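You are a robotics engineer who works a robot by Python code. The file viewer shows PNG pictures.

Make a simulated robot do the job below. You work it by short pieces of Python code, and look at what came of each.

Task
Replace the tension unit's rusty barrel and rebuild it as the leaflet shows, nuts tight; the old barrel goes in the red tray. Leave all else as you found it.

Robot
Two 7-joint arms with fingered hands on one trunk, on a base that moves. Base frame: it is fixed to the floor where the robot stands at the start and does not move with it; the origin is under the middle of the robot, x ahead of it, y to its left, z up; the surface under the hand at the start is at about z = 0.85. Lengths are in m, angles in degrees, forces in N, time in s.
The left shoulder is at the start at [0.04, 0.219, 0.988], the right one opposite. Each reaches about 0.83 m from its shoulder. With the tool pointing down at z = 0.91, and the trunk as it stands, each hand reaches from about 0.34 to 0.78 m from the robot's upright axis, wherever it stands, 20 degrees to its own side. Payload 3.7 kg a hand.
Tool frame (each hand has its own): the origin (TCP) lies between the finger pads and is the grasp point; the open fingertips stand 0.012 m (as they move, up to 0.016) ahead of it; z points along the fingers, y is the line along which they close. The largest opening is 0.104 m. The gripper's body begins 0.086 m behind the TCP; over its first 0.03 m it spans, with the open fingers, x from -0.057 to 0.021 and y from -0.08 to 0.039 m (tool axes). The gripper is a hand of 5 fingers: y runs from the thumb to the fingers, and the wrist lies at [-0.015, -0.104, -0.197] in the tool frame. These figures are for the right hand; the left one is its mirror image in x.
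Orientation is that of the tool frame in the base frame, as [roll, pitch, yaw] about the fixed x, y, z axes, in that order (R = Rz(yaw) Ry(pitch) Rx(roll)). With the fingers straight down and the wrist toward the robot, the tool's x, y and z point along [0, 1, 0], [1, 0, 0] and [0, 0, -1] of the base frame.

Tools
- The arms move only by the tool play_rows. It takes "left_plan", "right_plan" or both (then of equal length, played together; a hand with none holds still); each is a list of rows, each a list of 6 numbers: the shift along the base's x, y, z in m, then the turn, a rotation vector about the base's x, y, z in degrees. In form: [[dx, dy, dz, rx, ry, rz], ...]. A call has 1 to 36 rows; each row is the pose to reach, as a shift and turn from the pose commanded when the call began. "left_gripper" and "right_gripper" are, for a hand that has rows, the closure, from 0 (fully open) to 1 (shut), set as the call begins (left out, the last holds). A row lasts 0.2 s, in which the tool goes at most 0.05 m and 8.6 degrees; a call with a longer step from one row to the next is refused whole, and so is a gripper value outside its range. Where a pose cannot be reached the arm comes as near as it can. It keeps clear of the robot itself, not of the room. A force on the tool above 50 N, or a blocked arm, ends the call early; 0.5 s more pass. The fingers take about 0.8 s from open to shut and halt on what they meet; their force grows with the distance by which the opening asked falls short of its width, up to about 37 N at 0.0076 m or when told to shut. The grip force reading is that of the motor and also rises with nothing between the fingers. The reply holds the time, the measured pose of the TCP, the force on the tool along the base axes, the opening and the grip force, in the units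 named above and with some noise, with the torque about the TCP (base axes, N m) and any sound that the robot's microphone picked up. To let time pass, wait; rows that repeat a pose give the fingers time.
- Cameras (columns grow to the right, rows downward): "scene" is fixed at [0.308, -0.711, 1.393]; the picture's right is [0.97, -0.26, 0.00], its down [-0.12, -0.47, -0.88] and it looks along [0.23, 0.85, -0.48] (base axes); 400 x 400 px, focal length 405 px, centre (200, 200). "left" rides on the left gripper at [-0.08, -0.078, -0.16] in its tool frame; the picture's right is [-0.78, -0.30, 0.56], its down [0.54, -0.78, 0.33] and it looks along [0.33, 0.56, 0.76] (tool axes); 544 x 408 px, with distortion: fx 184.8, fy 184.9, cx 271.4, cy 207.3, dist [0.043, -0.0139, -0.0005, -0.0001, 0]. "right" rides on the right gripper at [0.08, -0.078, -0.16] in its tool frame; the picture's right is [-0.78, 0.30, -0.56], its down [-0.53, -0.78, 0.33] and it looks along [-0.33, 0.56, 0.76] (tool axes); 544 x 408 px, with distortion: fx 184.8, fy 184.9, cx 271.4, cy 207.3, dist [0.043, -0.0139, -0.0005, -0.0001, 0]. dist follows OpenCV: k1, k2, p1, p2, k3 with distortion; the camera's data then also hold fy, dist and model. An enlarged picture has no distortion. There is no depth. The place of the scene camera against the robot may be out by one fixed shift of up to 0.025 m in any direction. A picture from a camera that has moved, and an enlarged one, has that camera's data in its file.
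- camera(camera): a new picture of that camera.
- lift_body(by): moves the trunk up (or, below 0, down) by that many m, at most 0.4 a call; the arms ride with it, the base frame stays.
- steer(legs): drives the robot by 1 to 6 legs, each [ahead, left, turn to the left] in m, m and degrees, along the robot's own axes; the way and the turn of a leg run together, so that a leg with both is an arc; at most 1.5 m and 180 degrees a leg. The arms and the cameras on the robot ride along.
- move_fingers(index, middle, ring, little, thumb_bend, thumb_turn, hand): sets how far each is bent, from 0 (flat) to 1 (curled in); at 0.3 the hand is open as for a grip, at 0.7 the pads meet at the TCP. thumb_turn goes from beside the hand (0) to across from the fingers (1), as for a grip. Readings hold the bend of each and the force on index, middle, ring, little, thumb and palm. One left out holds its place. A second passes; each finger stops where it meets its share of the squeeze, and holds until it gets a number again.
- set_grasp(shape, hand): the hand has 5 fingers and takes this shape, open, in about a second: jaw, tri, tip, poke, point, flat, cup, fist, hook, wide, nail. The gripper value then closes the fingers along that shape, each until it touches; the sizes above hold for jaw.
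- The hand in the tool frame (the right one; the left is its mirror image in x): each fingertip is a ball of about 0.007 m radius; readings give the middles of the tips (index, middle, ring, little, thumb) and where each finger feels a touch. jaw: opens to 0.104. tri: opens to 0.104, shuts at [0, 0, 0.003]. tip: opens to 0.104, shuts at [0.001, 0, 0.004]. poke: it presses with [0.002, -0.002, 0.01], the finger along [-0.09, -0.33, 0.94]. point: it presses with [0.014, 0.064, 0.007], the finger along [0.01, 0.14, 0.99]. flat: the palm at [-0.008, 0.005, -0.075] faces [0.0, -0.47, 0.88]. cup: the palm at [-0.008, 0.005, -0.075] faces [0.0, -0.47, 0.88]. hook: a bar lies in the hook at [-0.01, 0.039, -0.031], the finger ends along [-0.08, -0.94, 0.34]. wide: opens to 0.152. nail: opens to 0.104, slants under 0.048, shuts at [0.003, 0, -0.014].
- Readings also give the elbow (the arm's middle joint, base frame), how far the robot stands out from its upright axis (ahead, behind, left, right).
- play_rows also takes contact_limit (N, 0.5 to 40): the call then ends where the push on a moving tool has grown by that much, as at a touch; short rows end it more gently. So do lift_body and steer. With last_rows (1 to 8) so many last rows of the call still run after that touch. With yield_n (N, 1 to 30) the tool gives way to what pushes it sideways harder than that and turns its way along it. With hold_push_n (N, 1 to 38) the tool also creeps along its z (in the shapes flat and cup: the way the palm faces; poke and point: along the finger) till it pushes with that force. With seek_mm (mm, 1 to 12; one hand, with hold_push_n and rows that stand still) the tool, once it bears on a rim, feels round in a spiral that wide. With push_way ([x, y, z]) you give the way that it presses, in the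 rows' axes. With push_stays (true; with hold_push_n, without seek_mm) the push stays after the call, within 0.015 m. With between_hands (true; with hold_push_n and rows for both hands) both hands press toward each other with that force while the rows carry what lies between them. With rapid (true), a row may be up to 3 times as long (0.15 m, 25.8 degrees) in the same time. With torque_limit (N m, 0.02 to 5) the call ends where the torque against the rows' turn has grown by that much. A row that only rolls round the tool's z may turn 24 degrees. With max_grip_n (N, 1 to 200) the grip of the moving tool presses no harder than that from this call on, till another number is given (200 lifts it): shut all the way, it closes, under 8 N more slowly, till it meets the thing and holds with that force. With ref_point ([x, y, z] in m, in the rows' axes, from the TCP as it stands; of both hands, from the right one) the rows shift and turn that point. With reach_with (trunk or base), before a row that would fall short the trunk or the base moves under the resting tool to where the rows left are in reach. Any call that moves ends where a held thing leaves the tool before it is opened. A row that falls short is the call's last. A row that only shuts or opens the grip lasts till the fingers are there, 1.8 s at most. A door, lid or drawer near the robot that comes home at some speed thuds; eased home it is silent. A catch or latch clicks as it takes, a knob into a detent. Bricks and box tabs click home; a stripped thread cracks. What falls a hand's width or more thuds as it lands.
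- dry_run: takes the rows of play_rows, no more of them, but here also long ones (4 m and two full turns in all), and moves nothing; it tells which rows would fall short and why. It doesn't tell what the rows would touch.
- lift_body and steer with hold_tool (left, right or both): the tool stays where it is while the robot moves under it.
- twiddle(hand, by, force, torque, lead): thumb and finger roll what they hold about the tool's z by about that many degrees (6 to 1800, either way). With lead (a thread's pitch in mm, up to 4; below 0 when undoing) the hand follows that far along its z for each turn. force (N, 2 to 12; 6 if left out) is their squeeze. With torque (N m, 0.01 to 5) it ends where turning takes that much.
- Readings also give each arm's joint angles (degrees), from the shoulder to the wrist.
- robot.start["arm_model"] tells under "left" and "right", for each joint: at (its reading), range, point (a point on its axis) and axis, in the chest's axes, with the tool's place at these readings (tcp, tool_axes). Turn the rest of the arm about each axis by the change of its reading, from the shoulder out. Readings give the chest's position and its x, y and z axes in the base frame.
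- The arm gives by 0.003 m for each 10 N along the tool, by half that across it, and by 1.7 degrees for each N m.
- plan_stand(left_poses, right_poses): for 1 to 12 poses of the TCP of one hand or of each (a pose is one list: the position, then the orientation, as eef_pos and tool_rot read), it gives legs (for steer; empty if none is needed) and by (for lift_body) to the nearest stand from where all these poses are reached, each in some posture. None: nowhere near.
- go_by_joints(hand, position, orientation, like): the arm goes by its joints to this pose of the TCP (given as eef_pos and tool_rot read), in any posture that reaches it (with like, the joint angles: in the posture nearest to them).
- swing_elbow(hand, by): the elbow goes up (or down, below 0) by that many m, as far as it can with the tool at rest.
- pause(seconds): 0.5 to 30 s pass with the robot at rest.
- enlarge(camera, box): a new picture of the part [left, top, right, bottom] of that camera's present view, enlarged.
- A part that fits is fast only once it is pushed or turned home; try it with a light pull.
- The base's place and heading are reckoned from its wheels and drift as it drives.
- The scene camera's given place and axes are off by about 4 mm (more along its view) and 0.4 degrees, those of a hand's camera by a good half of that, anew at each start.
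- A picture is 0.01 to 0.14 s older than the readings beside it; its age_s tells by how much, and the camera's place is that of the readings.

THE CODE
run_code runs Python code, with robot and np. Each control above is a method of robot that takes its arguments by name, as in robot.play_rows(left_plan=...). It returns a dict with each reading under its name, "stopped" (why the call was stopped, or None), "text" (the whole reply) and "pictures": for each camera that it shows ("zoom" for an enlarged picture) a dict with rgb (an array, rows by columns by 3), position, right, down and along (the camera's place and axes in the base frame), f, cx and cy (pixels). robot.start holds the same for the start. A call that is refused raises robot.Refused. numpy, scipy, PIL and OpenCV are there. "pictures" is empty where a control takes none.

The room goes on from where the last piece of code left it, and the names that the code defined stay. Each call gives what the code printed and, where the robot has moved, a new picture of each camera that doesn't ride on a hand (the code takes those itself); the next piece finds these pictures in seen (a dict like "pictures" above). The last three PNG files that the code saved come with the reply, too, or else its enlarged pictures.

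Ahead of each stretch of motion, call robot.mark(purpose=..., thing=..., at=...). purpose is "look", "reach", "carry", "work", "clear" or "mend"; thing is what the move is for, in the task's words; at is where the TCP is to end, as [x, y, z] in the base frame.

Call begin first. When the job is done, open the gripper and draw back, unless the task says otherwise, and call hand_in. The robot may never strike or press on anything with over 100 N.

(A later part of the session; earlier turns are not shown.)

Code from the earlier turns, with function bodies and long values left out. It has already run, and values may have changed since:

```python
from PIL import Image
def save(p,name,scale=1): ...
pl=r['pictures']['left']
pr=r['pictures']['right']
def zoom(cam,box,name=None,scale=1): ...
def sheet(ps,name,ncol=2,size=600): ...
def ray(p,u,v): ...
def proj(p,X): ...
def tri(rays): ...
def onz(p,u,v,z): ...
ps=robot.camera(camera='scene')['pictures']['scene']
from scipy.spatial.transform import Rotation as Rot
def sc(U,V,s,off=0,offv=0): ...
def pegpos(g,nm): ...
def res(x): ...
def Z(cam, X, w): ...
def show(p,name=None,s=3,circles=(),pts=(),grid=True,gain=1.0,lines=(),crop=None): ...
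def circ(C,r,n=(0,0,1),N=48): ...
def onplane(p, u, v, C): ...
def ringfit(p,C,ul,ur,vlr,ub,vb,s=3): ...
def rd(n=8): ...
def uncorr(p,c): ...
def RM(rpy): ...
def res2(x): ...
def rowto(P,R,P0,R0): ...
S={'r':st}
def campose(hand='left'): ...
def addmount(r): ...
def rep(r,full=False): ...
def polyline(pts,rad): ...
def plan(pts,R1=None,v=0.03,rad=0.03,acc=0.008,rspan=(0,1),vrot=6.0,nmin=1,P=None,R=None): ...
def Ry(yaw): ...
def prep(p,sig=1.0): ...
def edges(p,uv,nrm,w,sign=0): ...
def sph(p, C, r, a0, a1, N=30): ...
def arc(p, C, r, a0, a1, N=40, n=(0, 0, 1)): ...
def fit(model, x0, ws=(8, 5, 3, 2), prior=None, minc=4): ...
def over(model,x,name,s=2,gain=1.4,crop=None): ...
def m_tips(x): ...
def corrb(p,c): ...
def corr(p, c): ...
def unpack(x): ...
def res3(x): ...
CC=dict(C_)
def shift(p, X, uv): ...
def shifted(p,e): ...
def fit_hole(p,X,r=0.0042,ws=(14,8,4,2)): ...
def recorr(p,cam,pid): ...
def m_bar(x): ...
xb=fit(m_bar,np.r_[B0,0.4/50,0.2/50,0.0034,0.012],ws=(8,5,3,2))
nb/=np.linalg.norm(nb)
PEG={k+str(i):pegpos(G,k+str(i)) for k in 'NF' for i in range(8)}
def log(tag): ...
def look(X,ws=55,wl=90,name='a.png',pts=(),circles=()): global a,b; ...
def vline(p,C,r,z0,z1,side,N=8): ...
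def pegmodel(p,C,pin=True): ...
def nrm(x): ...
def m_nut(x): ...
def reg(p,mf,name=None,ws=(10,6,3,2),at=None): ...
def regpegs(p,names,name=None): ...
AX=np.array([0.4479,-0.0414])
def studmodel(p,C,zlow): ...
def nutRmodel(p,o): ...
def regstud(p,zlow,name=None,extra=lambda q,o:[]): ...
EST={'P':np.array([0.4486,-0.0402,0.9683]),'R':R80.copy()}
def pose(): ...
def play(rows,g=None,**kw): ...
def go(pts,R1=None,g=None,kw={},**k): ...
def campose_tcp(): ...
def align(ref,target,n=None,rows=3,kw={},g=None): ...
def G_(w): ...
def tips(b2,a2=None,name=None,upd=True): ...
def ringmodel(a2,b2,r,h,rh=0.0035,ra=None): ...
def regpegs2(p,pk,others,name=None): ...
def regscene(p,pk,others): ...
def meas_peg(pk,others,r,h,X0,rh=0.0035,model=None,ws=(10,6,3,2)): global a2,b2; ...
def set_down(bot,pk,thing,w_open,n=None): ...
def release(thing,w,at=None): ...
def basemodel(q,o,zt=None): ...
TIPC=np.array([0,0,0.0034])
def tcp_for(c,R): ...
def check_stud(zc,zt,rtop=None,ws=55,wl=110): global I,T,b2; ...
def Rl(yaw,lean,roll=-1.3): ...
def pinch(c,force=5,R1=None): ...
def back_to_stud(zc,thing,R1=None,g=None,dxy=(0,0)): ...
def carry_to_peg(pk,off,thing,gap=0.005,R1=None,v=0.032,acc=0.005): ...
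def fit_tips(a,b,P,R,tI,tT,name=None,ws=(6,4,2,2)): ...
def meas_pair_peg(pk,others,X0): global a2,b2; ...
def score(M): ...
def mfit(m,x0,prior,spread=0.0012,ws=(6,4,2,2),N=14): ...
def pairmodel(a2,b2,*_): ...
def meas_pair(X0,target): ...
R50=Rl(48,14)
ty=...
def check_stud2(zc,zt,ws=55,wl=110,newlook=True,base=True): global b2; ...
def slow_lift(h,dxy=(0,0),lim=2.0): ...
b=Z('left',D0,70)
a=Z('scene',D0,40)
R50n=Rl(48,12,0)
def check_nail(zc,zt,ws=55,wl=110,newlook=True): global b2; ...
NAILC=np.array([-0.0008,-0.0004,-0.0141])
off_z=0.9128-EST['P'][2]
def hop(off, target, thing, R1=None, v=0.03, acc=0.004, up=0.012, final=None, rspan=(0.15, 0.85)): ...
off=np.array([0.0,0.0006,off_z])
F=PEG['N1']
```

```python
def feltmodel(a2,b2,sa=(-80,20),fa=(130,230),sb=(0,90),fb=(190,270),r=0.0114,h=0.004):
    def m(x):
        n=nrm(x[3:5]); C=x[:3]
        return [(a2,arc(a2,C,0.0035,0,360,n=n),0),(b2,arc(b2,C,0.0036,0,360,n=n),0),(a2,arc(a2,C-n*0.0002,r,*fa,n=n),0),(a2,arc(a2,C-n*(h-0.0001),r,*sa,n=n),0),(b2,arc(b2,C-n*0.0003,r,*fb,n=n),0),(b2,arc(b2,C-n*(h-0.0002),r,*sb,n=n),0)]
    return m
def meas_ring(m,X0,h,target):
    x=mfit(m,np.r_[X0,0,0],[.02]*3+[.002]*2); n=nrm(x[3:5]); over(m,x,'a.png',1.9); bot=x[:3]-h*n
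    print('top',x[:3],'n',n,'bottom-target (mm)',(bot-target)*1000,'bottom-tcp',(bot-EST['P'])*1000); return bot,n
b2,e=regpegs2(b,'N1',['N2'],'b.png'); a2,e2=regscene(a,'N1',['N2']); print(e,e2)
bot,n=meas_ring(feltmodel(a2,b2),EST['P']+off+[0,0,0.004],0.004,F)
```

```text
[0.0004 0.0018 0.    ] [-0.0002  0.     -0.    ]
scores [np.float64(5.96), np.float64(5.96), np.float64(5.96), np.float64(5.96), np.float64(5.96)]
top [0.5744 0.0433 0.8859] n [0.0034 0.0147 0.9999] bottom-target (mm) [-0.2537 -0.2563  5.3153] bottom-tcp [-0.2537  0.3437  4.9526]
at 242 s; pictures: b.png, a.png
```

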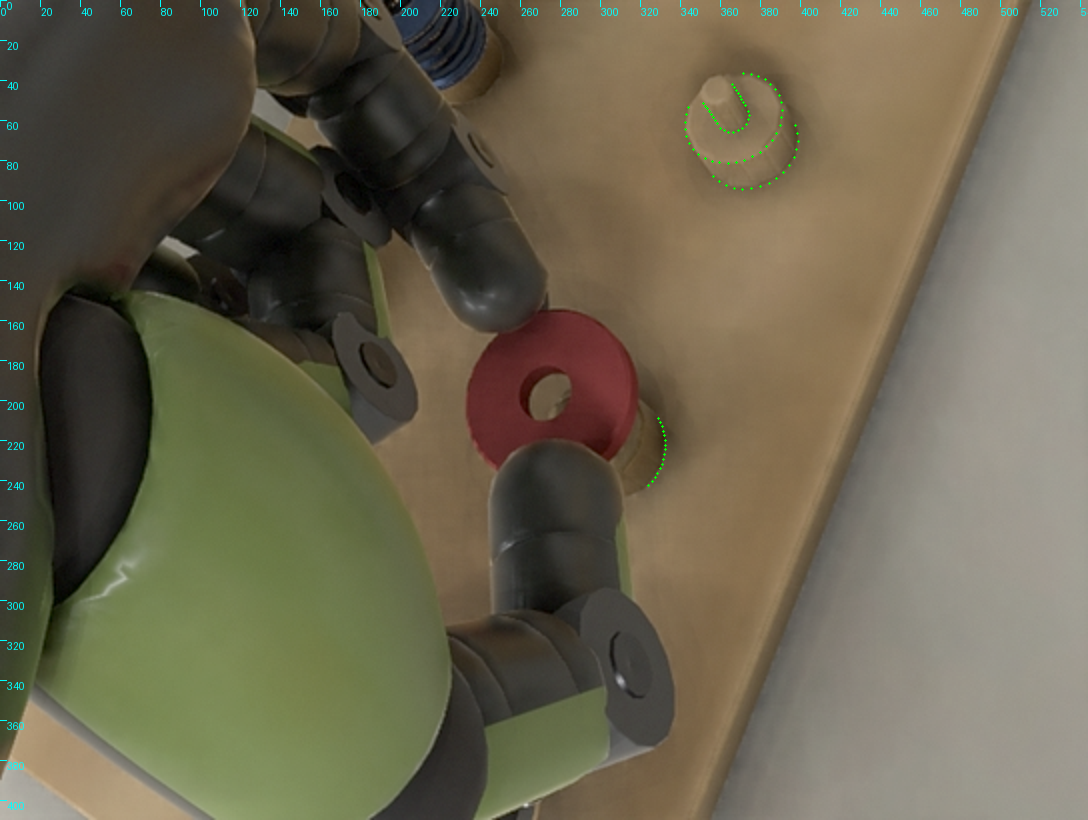

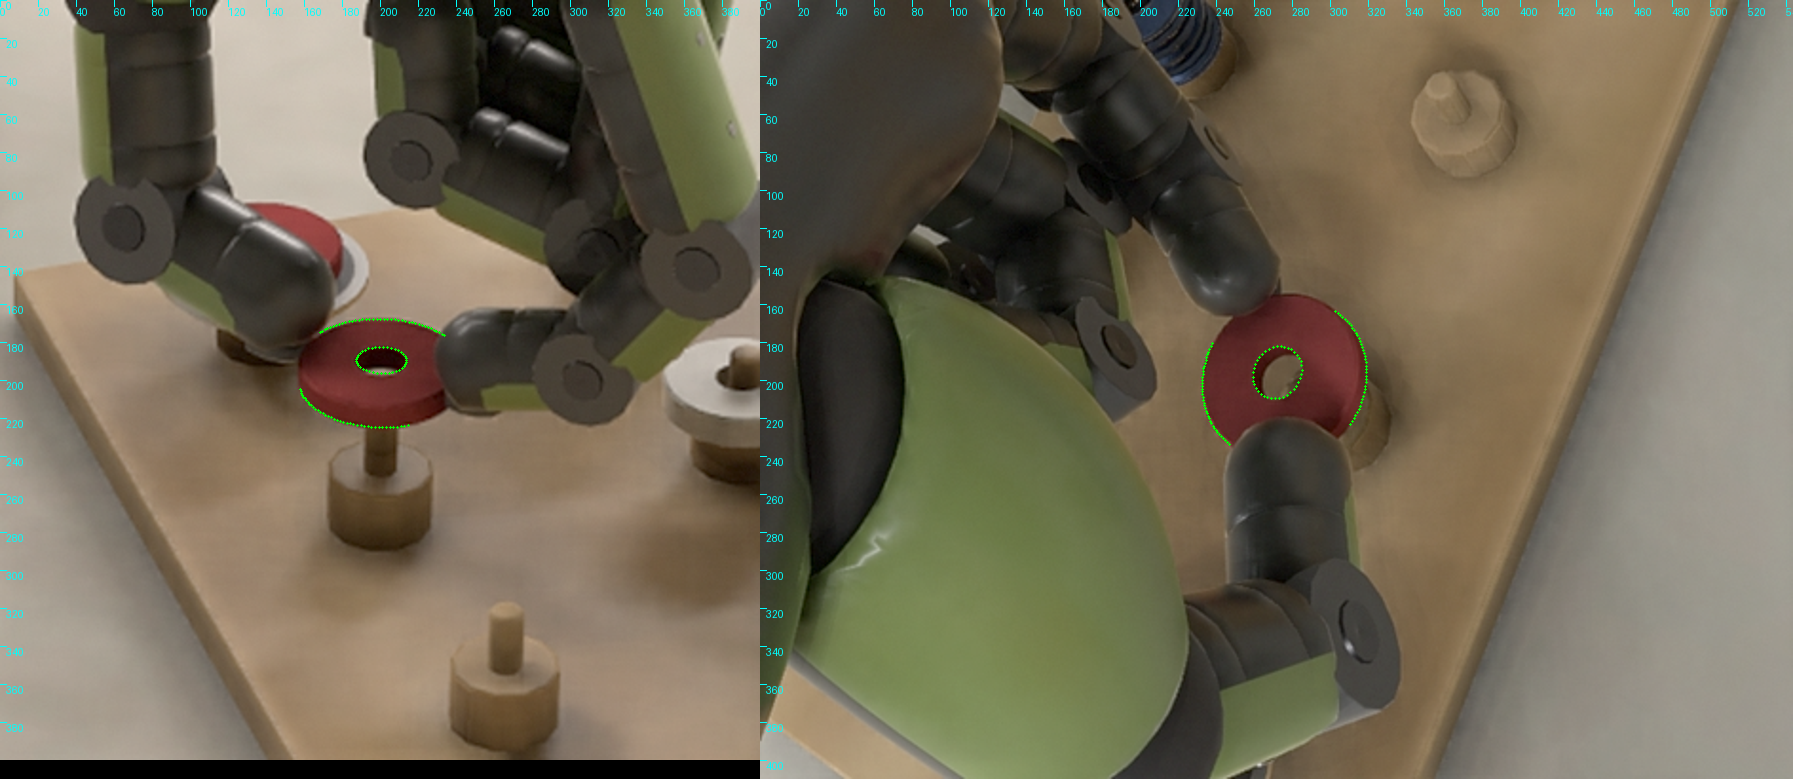

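```python
r=set_down(bot,'N1','lower felt',0.034)
if not r['stopped']:
    release('lower felt',0.032)
    P,R=pose(); E=tcp_for(np.r_[AX+ty*0.001,0.9104],R50); u=(E-P)[:2]; u/=np.linalg.norm(u)
    robot.mark(purpose='reach',thing='rusty barrel',at=list(map(float,E)))
    go([[P[0],P[1],0.925],[*(E[:2]-u*0.06),0.997],[*(E[:2]-u*0.01),0.997]],R50,v=0.04,rad=[(0.04,0.04),(0.04,0.03)],acc=0.006,rspan=(0.2,0.9))
    rep(robot.set_grasp(shape='tip',hand='left'))
    go([[*E[:2],0.985],E],g=G_(0.037),acc=0.004,rad=0.02)
    check_stud2(0.915,0.913)
else: look(F,45,120)
```

```text
t 243.1 stop None pos [0.5746, 0.0423, 0.8614] [179.8, 11.9, 48.2] F [-1.0, -0.2, 0.0] open 0.0158 ff 4.3 [4.9, 0.0, 0.0, 0.1, 5.0, 0.0] 
  tips [-0.0032, 0.0155, -0.0129] [0.0085, -0.0041, -0.055] [-0.002, -0.017, -0.0149] {'left_touch': [[0.001, 0.0103, -0.0082], None, None, None, [0.0007, -0.0102, -0.0086]]}
t 244.4 stop None pos [0.5746, 0.0421, 0.8612] [179.8, 11.9, 48.2] F [0.7, -0.8, -0.6] open 0.0309 ff 0.2 [0.0, 0.1, 0.0, 0.0, 0.0, 0.1] 
  tips [-0.0016, 0.0235, -0.0134] [0.0078, -0.0039, -0.0475] [-0.002, -0.0239, -0.0144] {}
t 247.7 stop None pos [0.4572, -0.0359, 0.9946] [178.8, 13.6, 48.2] F [0.4, -0.1, -0.2] open 0.0309 ff 0.0 [0.1, 0.0, 0.0, 0.0, 0.0, 0.1] 
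  tips [-0.0016, 0.0235, -0.0134] [0.0086, -0.0044, -0.0476] [-0.002, -0.0239, -0.0144] {}
t 248.6 stop None pos [0.4575, -0.0357, 0.9946] [178.8, 13.6, 48.2] F [-1.1, 0.6, -0.5] open 0.0915 ff 0.0 [0.1, 0.0, 0.0, 0.0, 0.1, 0.1] 
  tips [0.0001, 0.0576, 0.0023] [0.0086, -0.0044, -0.0476] [-0.0003, -0.0584, 0.0018] {}
t 251.3 stop None pos [0.4493, -0.0423, 0.9134] [178.9, 13.6, 48.3] F [0.2, -0.7, 0.0] open 0.0385 ff 0.1 [0.1, 0.0, 0.0, 0.0, 0.3, 0.0] 
  tips [0.0, 0.0248, 0.0038] [0.0086, -0.0044, -0.0476] [0.0004, -0.0278, 0.0031] {'left_touch': [None, None, None, None, [0.0056, -0.0292, 0.0104]]}
reg [-0.0013  0.0004 -0.0007]
scores [np.float64(5.81), np.float64(5.8), np.float64(5.8), np.float64(5.8), np.float64(5.8)]
vision [ 0.4488 -0.0414  0.9141] [-0.0001  0.0003] est [ 0.4491 -0.0414  0.9137] read [ 0.4493 -0.0423  0.9134] cam [ 0.4498 -0.041   0.9131] 
-> pinch centre [ 0.4485 -0.0421  0.9106] from axis, tool x/y mm [-0.0951  0.9596]
at 251 s; pictures: scene, b.png, a.png
```

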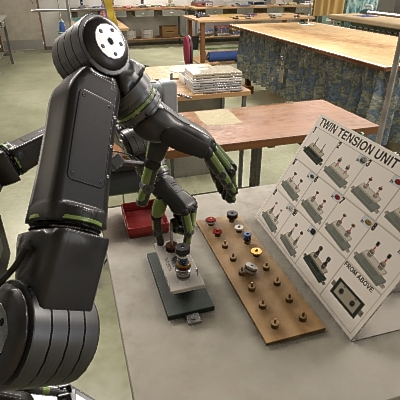

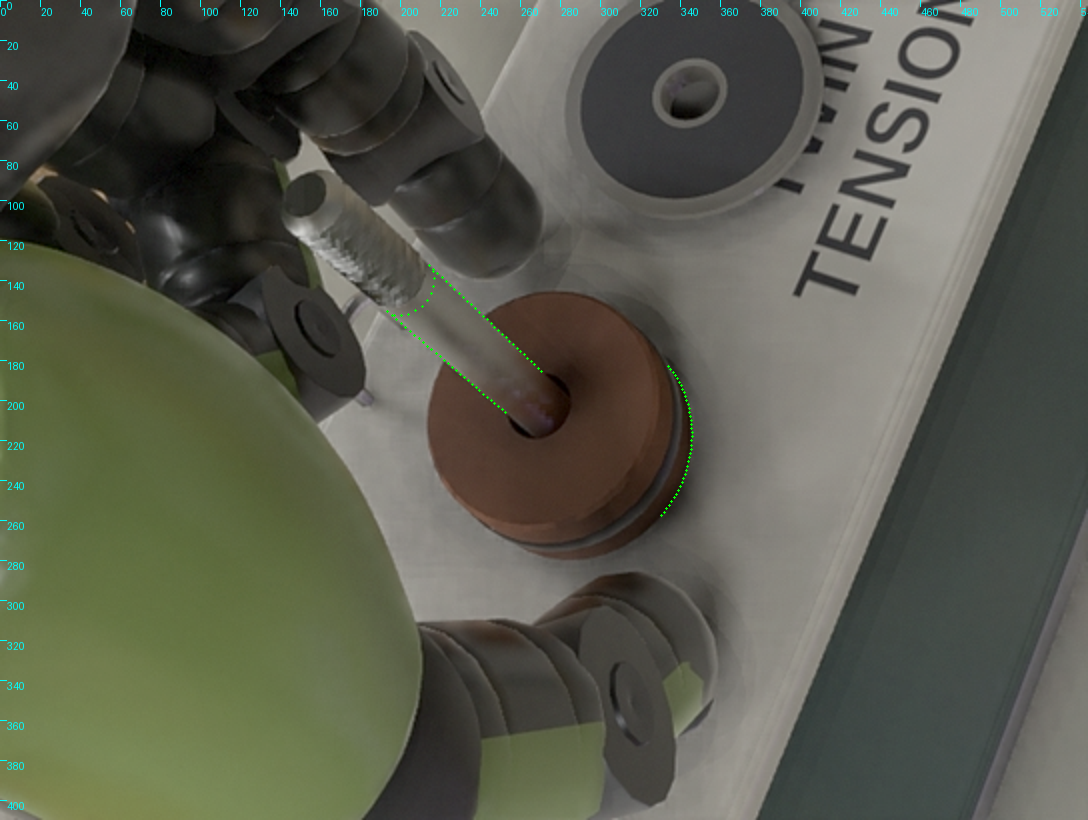

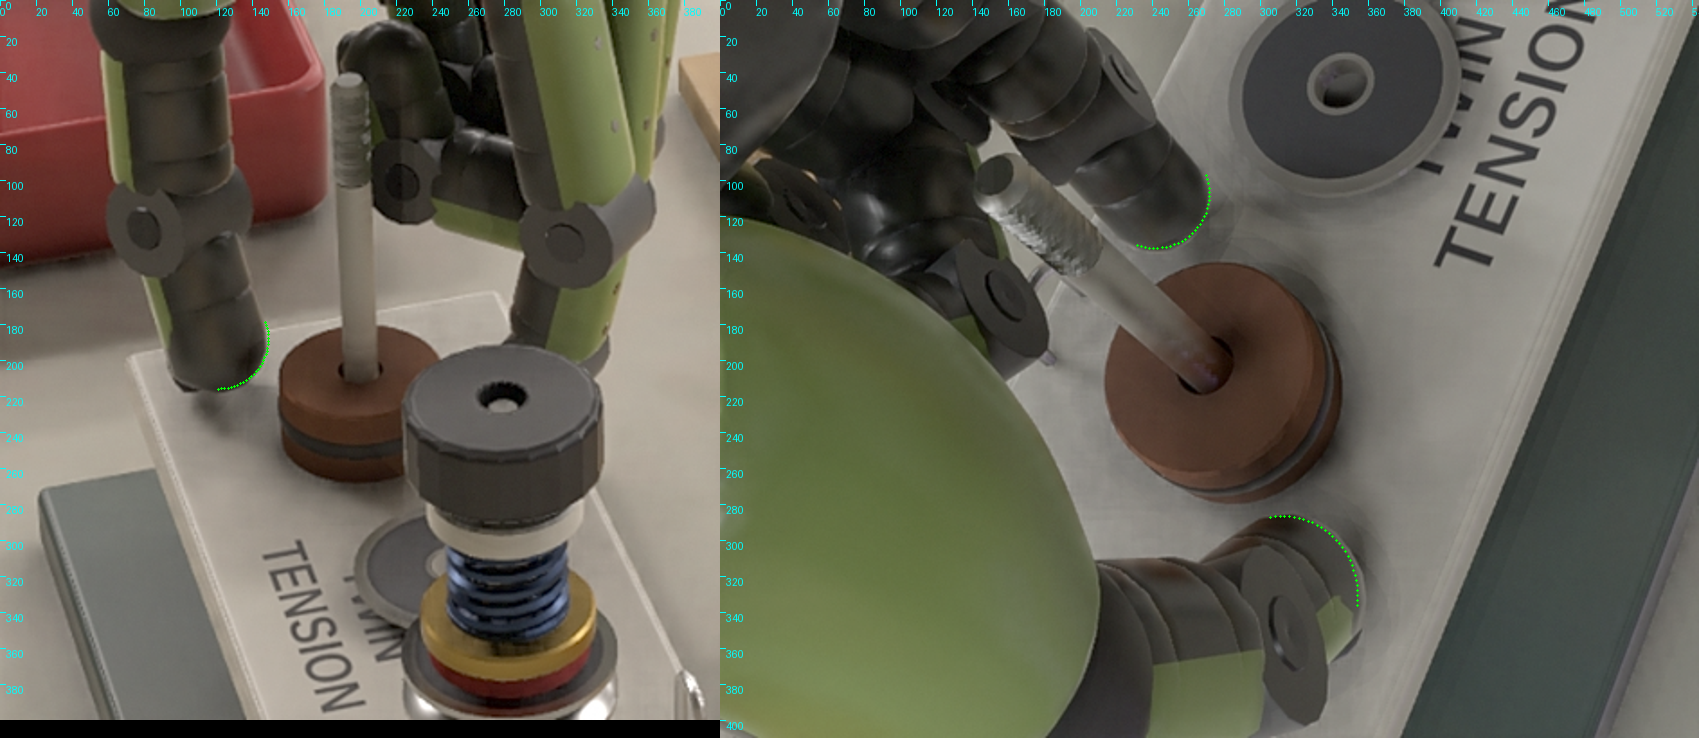

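```python
zt_=corr(zoom('scene',[110,190,175,255]),CC['scene']); plc=recorr(pl,'left','left0')
cs=[]
for s_,l_ in (((104,133),(805,816)),((445,83),(725,660)),((168,360),(1000,765))):
    X,e=tri([ray(zt_,*sc(*s_,1.5)),ray(plc,*sc(*l_,2))]); cs.append(X); print(X,e)
TRAY=(cs[1]+cs[2])/2; print('tray centre',TRAY)
r=play([[0]*6],g=1.0,max_grip_n=7)
if 'left_touch' not in r or r['left_finger_force']<4: r=play([[0]*6])
look(np.r_[AX,0.912],45,100,name='b.png')
robot.mark(purpose='carry',thing='rusty barrel',at=[float(TRAY[0]),float(TRAY[1]),0.868])
offb=0.9007-EST['P'][2]
if r['left_opening']>0.018:
    r=slow_lift(0.075,lim=3.0)
    look(np.r_[AX,EST['P'][2]-0.005],45,100)
```

```text
[0.3659 0.2173 0.879 ] [np.float64(0.0011812225067963072), np.float64(0.0011812225067963388)]
[0.4633 0.2181 0.8813] [np.float64(0.0006746580311838784), np.float64(0.0006746580311839265)]
[0.371  0.0931 0.8796] [np.float64(0.0014802629286830374), np.float64(0.001480262928683011)]
tray centre [0.4171 0.1556 0.8804]
t 252.6 stop None pos [0.4496, -0.0421, 0.9135] [178.9, 13.6, 48.3] F [0.3, 0.4, 0.4] open 0.0238 ff 7.4 [4.6, 0.0, 0.0, 0.0, 4.6, 0.1] 
  tips [-0.0014, 0.0173, 0.0036] [0.0088, -0.005, -0.0485] [-0.0003, -0.0189, 0.002] {'left_touch': [[-0.0006, 0.0124, 0.0044], None, None, None, [0.0007, -0.0122, 0.0025]]}
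t 257.4 stop None pos [0.4507, -0.042, 0.9861] [178.8, 13.6, 48.2] F [-1.0, -0.7, -0.2] open 0.0224 ff 6.9 [5.8, 0.0, 0.0, 0.0, 5.8, 0.1] 
  tips [-0.0014, 0.0173, 0.0036] [0.0081, -0.0031, -0.0581] [-0.0008, -0.0196, 0.0028] {'left_touch': [[-0.0012, 0.0119, 0.0038], None, None, None, [0.0004, -0.013, 0.0035]]}
at 257 s; pictures: scene, b.png, a.png
```

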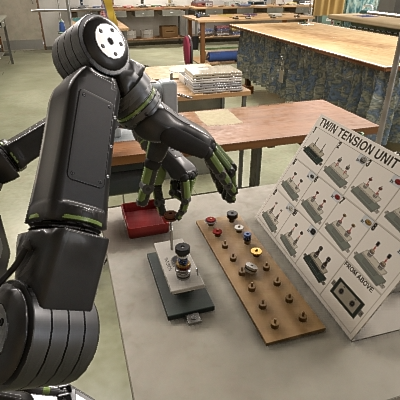

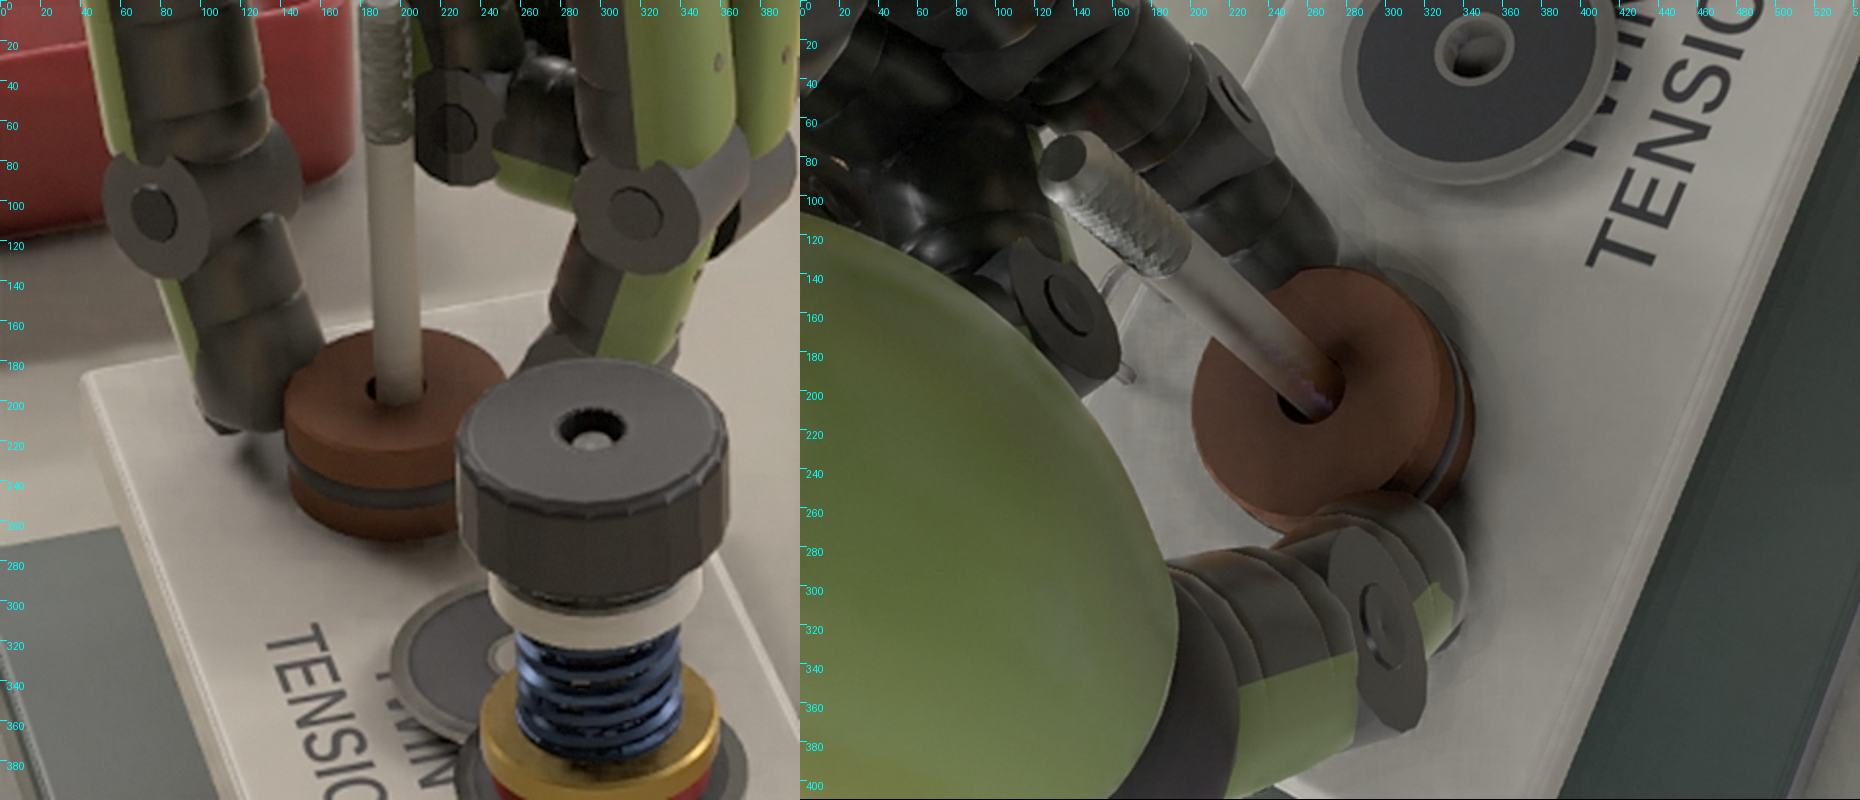

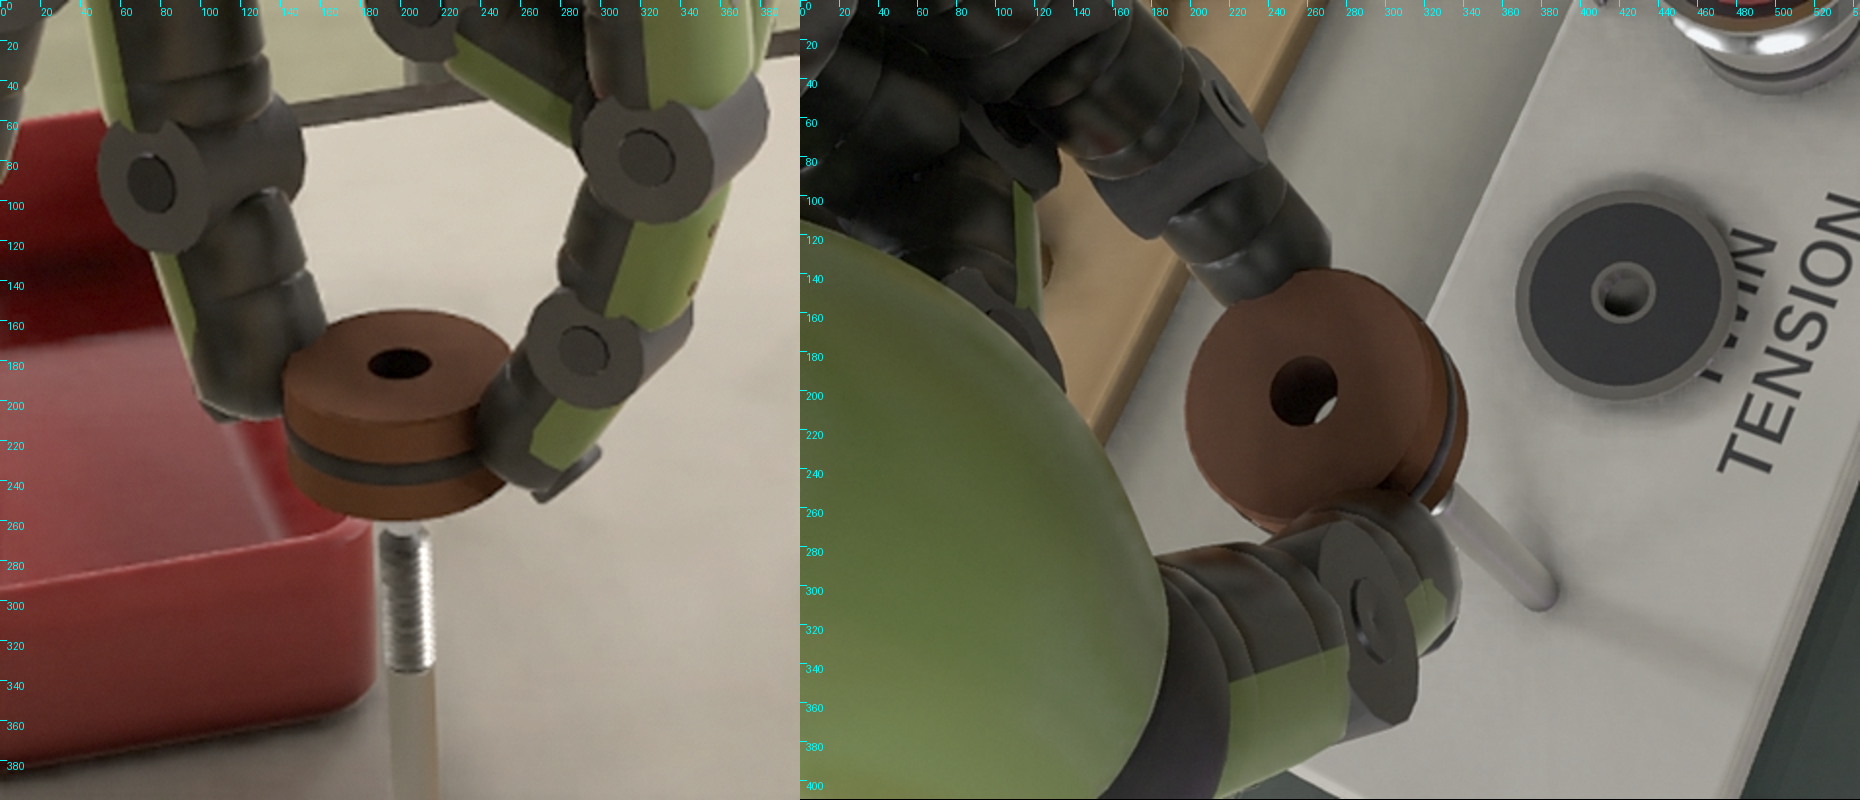

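```python
r=hop(np.array([0,0,offb]),np.r_[TRAY[:2],0.861],'rusty barrel',v=0.035,acc=0.006,up=0.006,final=np.r_[TRAY[:2],0.867])
if not r['stopped']:
    r=play([[0,0,-z,0,0,0] for z in (0.003,0.006,0.008,0.010,0.012)],contact_limit=2.0)
look(EST['P']-[0,0,0.005],70,170)
```

```text
t 261.3 stop None pos [0.4178, 0.1561, 0.8711] [178.6, 13.8, 47.7] F [0.1, -0.3, -0.1] open 0.0224 ff 6.9 [5.7, 0.0, 0.0, 0.1, 5.8, 0.1] 
  tips [-0.0014, 0.0173, 0.0036] [0.0081, -0.0031, -0.0581] [-0.0011, -0.0188, 0.0033] {'left_touch': [[-0.0015, 0.0117, 0.0036], None, None, None, [-0.0002, -0.0128, 0.0038]]}
t 262.6 stop stopped in row 4 (left hand): the force on the tool changed by as much as was asked; the commanded pose now lies on the row's line, as far along as the tool got pos [0.4177, 0.1573, 0.8671] [178.6, 13.8, 47.7] F [-1.0, 1.1, 0.4] open 0.0224 ff 6.9 [5.9, 0.0, 0.1, 0.0, 6.4, 0.0] 
  tips [-0.0014, 0.0173, 0.0036] [0.0081, -0.0031, -0.0581] [-0.0011, -0.0188, 0.0033] {'left_touch': [[-0.001, 0.0119, 0.0036], None, None, None, [0.0006, -0.013, 0.0035]]}
at 263 s; pictures: scene, a.png
```

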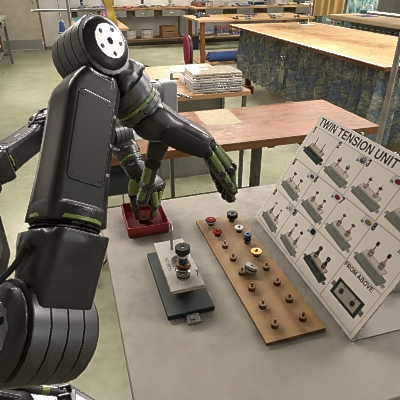

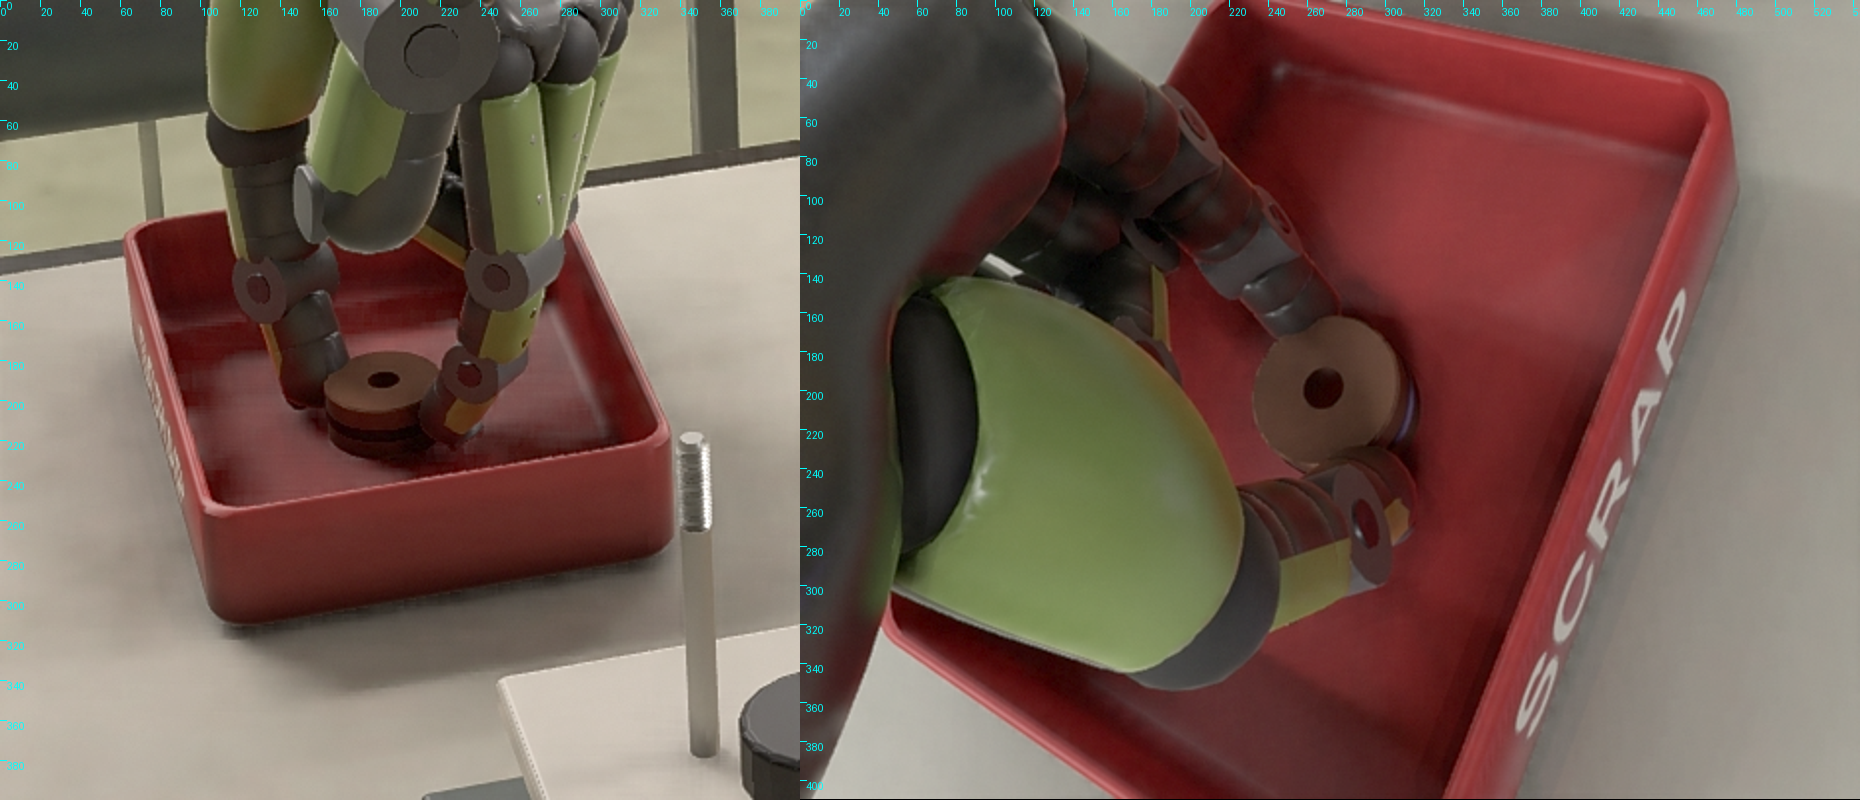

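```python
psc=corr(ps,CC['scene']); prc=recorr(pr,'right','right0')
LT,e=tri([ray(psc,322,114),ray(plc,272,75)]); print('leaflet top left',LT,e); LB,e=tri([ray(psc,255,218),ray(plc,355,196)]); print('foot',LB,e, 'lean',np.degrees(np.arctan2(LT[0]-LB[0],LT[2]-LB[2])))
ax=np.cross([0,0,1],nb); Q=Rot.from_rotvec(ax/np.linalg.norm(ax)*np.arccos(nb[2])).as_matrix()
RB=Q@Rl(25,9); BT=xb[:3].copy(); PB=tcp_for(BT-nb*0.003+RB[:,1]*0.001,RB); print(RB,PB)
HP=dict(little=(0.04,0.018,-0.048),ring=(0.027,0.022,-0.038),mid=(0.011,0.025,-0.032),side=(0.058,0.03,-0.09),side2=(0.058,0.02,-0.129),idxk=(0,0.045,-0.035),wrist=(0.015,-0.104,-0.197),cam=(-0.08,-0.078,-0.16),nailI=(0.004,0.03,0.012),nailT=(0.004,-0.03,0.012))
for k,v in HP.items():
    X=PB+RB@v; print(k,X,'leaflet x there',round(LB[0]+0.005+(LT[0]-LB[0])*(X[2]-LB[2])/(LT[2]-LB[2]),3))
EST['R']=R50.copy(); P,R=pose()
print(robot.dry_run(left_plan=[rowto(P+[0,0,0.08],R,P,R),rowto(PB+nb*0.06,RB,P,R),rowto(PB,RB,P,R)])['text'])
```

```text
leaflet top left [0.8459 0.1046 1.1165] [np.float64(0.0001168902289548564), np.float64(0.00011689022895501425)]
foot [0.6948 0.0989 0.8571] [np.float64(0.0021817365836156854), np.float64(0.002181736583615844)] lean 30.213639361022665
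[[ 0.7496  0.4136 -0.5168]
 [ 0.3802 -0.9081 -0.1753]
 [-0.5418 -0.0651 -0.838 ]] [ 0.6046 -0.106   0.8757]
little [ 0.6668 -0.0987  0.893 ] leaflet x there 0.721
ring [ 0.6536 -0.1091  0.8914] leaflet x there 0.72
mid [ 0.6397 -0.1189  0.8949] leaflet x there 0.722
side [ 0.707  -0.0954  0.9177] leaflet x there 0.735
side2 [ 0.723  -0.0795  0.951 ] leaflet x there 0.755
idxk [ 0.6413 -0.1407  0.9021] leaflet x there 0.726
wrist [0.6746 0.0287 1.0394] leaflet x there 0.806
cam [ 0.5951 -0.0375  1.0582] leaflet x there 0.817
nailI [ 0.6138 -0.1338  0.8615] leaflet x there 0.702
nailT [ 0.589  -0.0793  0.8654] leaflet x there 0.705
left hand would fall short: row 2, 3 (row 2: the arm is stretched; short by 0.074 m and 6.0 degrees; no clear posture reaches the last pose from here; it does with the base 0.1 m ahead and 0.0 to the left; it does with the tool turned by [-7.0, -27.0, 10.0] degrees about the base axes; with reach_with the robot looks for a place from which the rows are in reach)
left fingertips at the last pose, as now bent (base frame): [[0.609, -0.124, 0.872], [0.639, -0.091, 0.92], [0.654, -0.082, 0.917], [0.666, -0.076, 0.916], [0.594, -0.092, 0.875]]
at 263 s; pictures: scene
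```

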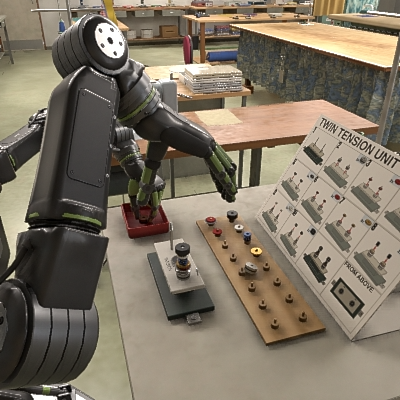

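```python
import inspect
print(PEG, BT, nb, TIPC, NAILC)
print(S['r']['text'])
p=robot.camera(camera='scene')['pictures']['scene']
Image.fromarray(p['rgb']).resize((1000,1000),Image.LANCZOS).save('a.png')
z=Z('scene',BT,60); show(z,'b.png',2.2,gain=1.3)
```

```text
{'N0': array([0.5725, 0.0935, 0.8765]), 'N1': array([0.5746, 0.0435, 0.8765]), 'N2': array([ 0.5768, -0.0065,  0.8765]), 'N3': array([ 0.5789, -0.0566,  0.8765]), 'N4': array([ 0.5811, -0.1066,  0.8765]), 'N5': array([ 0.5832, -0.1567,  0.8765]), 'N6': array([ 0.5854, -0.2067,  0.8765]), 'N7': array([ 0.5875, -0.2568,  0.8765]), 'F0': array([0.6276, 0.0959, 0.8765]), 'F1': array([0.6297, 0.0459, 0.8765]), 'F2': array([ 0.6319, -0.0042,  0.8765]), 'F3': array([ 0.634 , -0.0542,  0.8765]), 'F4': array([ 0.6362, -0.1043,  0.8765]), 'F5': array([ 0.6383, -0.1543,  0.8765]), 'F6': array([ 0.6405, -0.2043,  0.8765]), 'F7': array([ 0.6426, -0.2544,  0.8765])} [ 0.6036 -0.1054  0.8756] [0.4024 0.093  0.9107] [0.     0.     0.0034] [-0.0008 -0.0004 -0.0141]
time: 262.6
left_eef_pos: [0.4177, 0.1573, 0.8671]
left_tool_rot: [178.6, 13.8, 47.7]
left_force: [-1.0, 1.1, 0.4]
left_wrist_torque: [0.03, 0.0, 0.0]
left_opening: 0.0224
left_finger_force: 6.9
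left_shape: tip
left_bend: [0.62, 1.0, 1.0, 1.0, 0.61, 1.0]
left_finger forces: [5.9, 0.0, 0.1, 0.0, 6.4, 0.0]
left_fingertips: [[-0.0014, 0.0173, 0.0036], [0.0081, -0.0031, -0.0581], [0.0248, -0.0048, -0.0646], [0.0369, -0.0046, -0.0712], [-0.0011, -0.0188, 0.0033]]
left_touch: [[-0.001, 0.0119, 0.0036], -, -, -, [0.0006, -0.013, 0.0035]]
left_joint angles: [98.3, 65.1, -86.8, 118.5, 101.9, -57.5, 15.7]
left_elbow: [0.191, 0.4985, 1.0129]
right_eef_pos: [0.4373, -0.2261, 1.1254]
right_tool_rot: [-179.8, 0.0, 90.0]
right_force: [1.2, 0.2, 0.0]
right_wrist_torque: [-0.02, 0.0, 0.04]
right_opening: 0.104
right_finger_force: 0.1
right_shape: jaw
right_bend: [0.3, 0.3, 0.3, 0.3, 0.3, 0.97]
right_finger forces: [0.0, 0.1, 0.0, 0.0, 0.0, 0.1]
right_fingertips: [[0.0065, 0.0582, 0.0032], [-0.0106, 0.0595, 0.0038], [-0.0282, 0.0588, 0.0005], [-0.0432, 0.0567, -0.0188], [0.0005, -0.0587, 0.0028]]
right_joint angles: [117.6, 43.2, -58.7, 93.9, -95.6, 115.2, -132.4]
right_elbow: [0.2505, -0.4231, 1.1108]
left joints allow a turn about the tool's z of: [180.0, -180.0]
trunk travel left (down, up): [-0.225, 0.246]
robot x, y, heading: [-0.0017, -0.0001, -0.1]
stands out: [0.513, 0.428, 0.565, 0.502]
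chest position: [0.0015, 0.0009, 0.9876]
chest axes: [[1.0, 0.0, -0.001], [0.0, 1.0, -0.0003], [0.001, 0.0003, 1.0]]
stopped in row 4 (left hand): the force on the tool changed by as much as was asked; the commanded pose now lies on the row's line, as far along as the tool got
at 263 s; pictures: a.png, b.png
```

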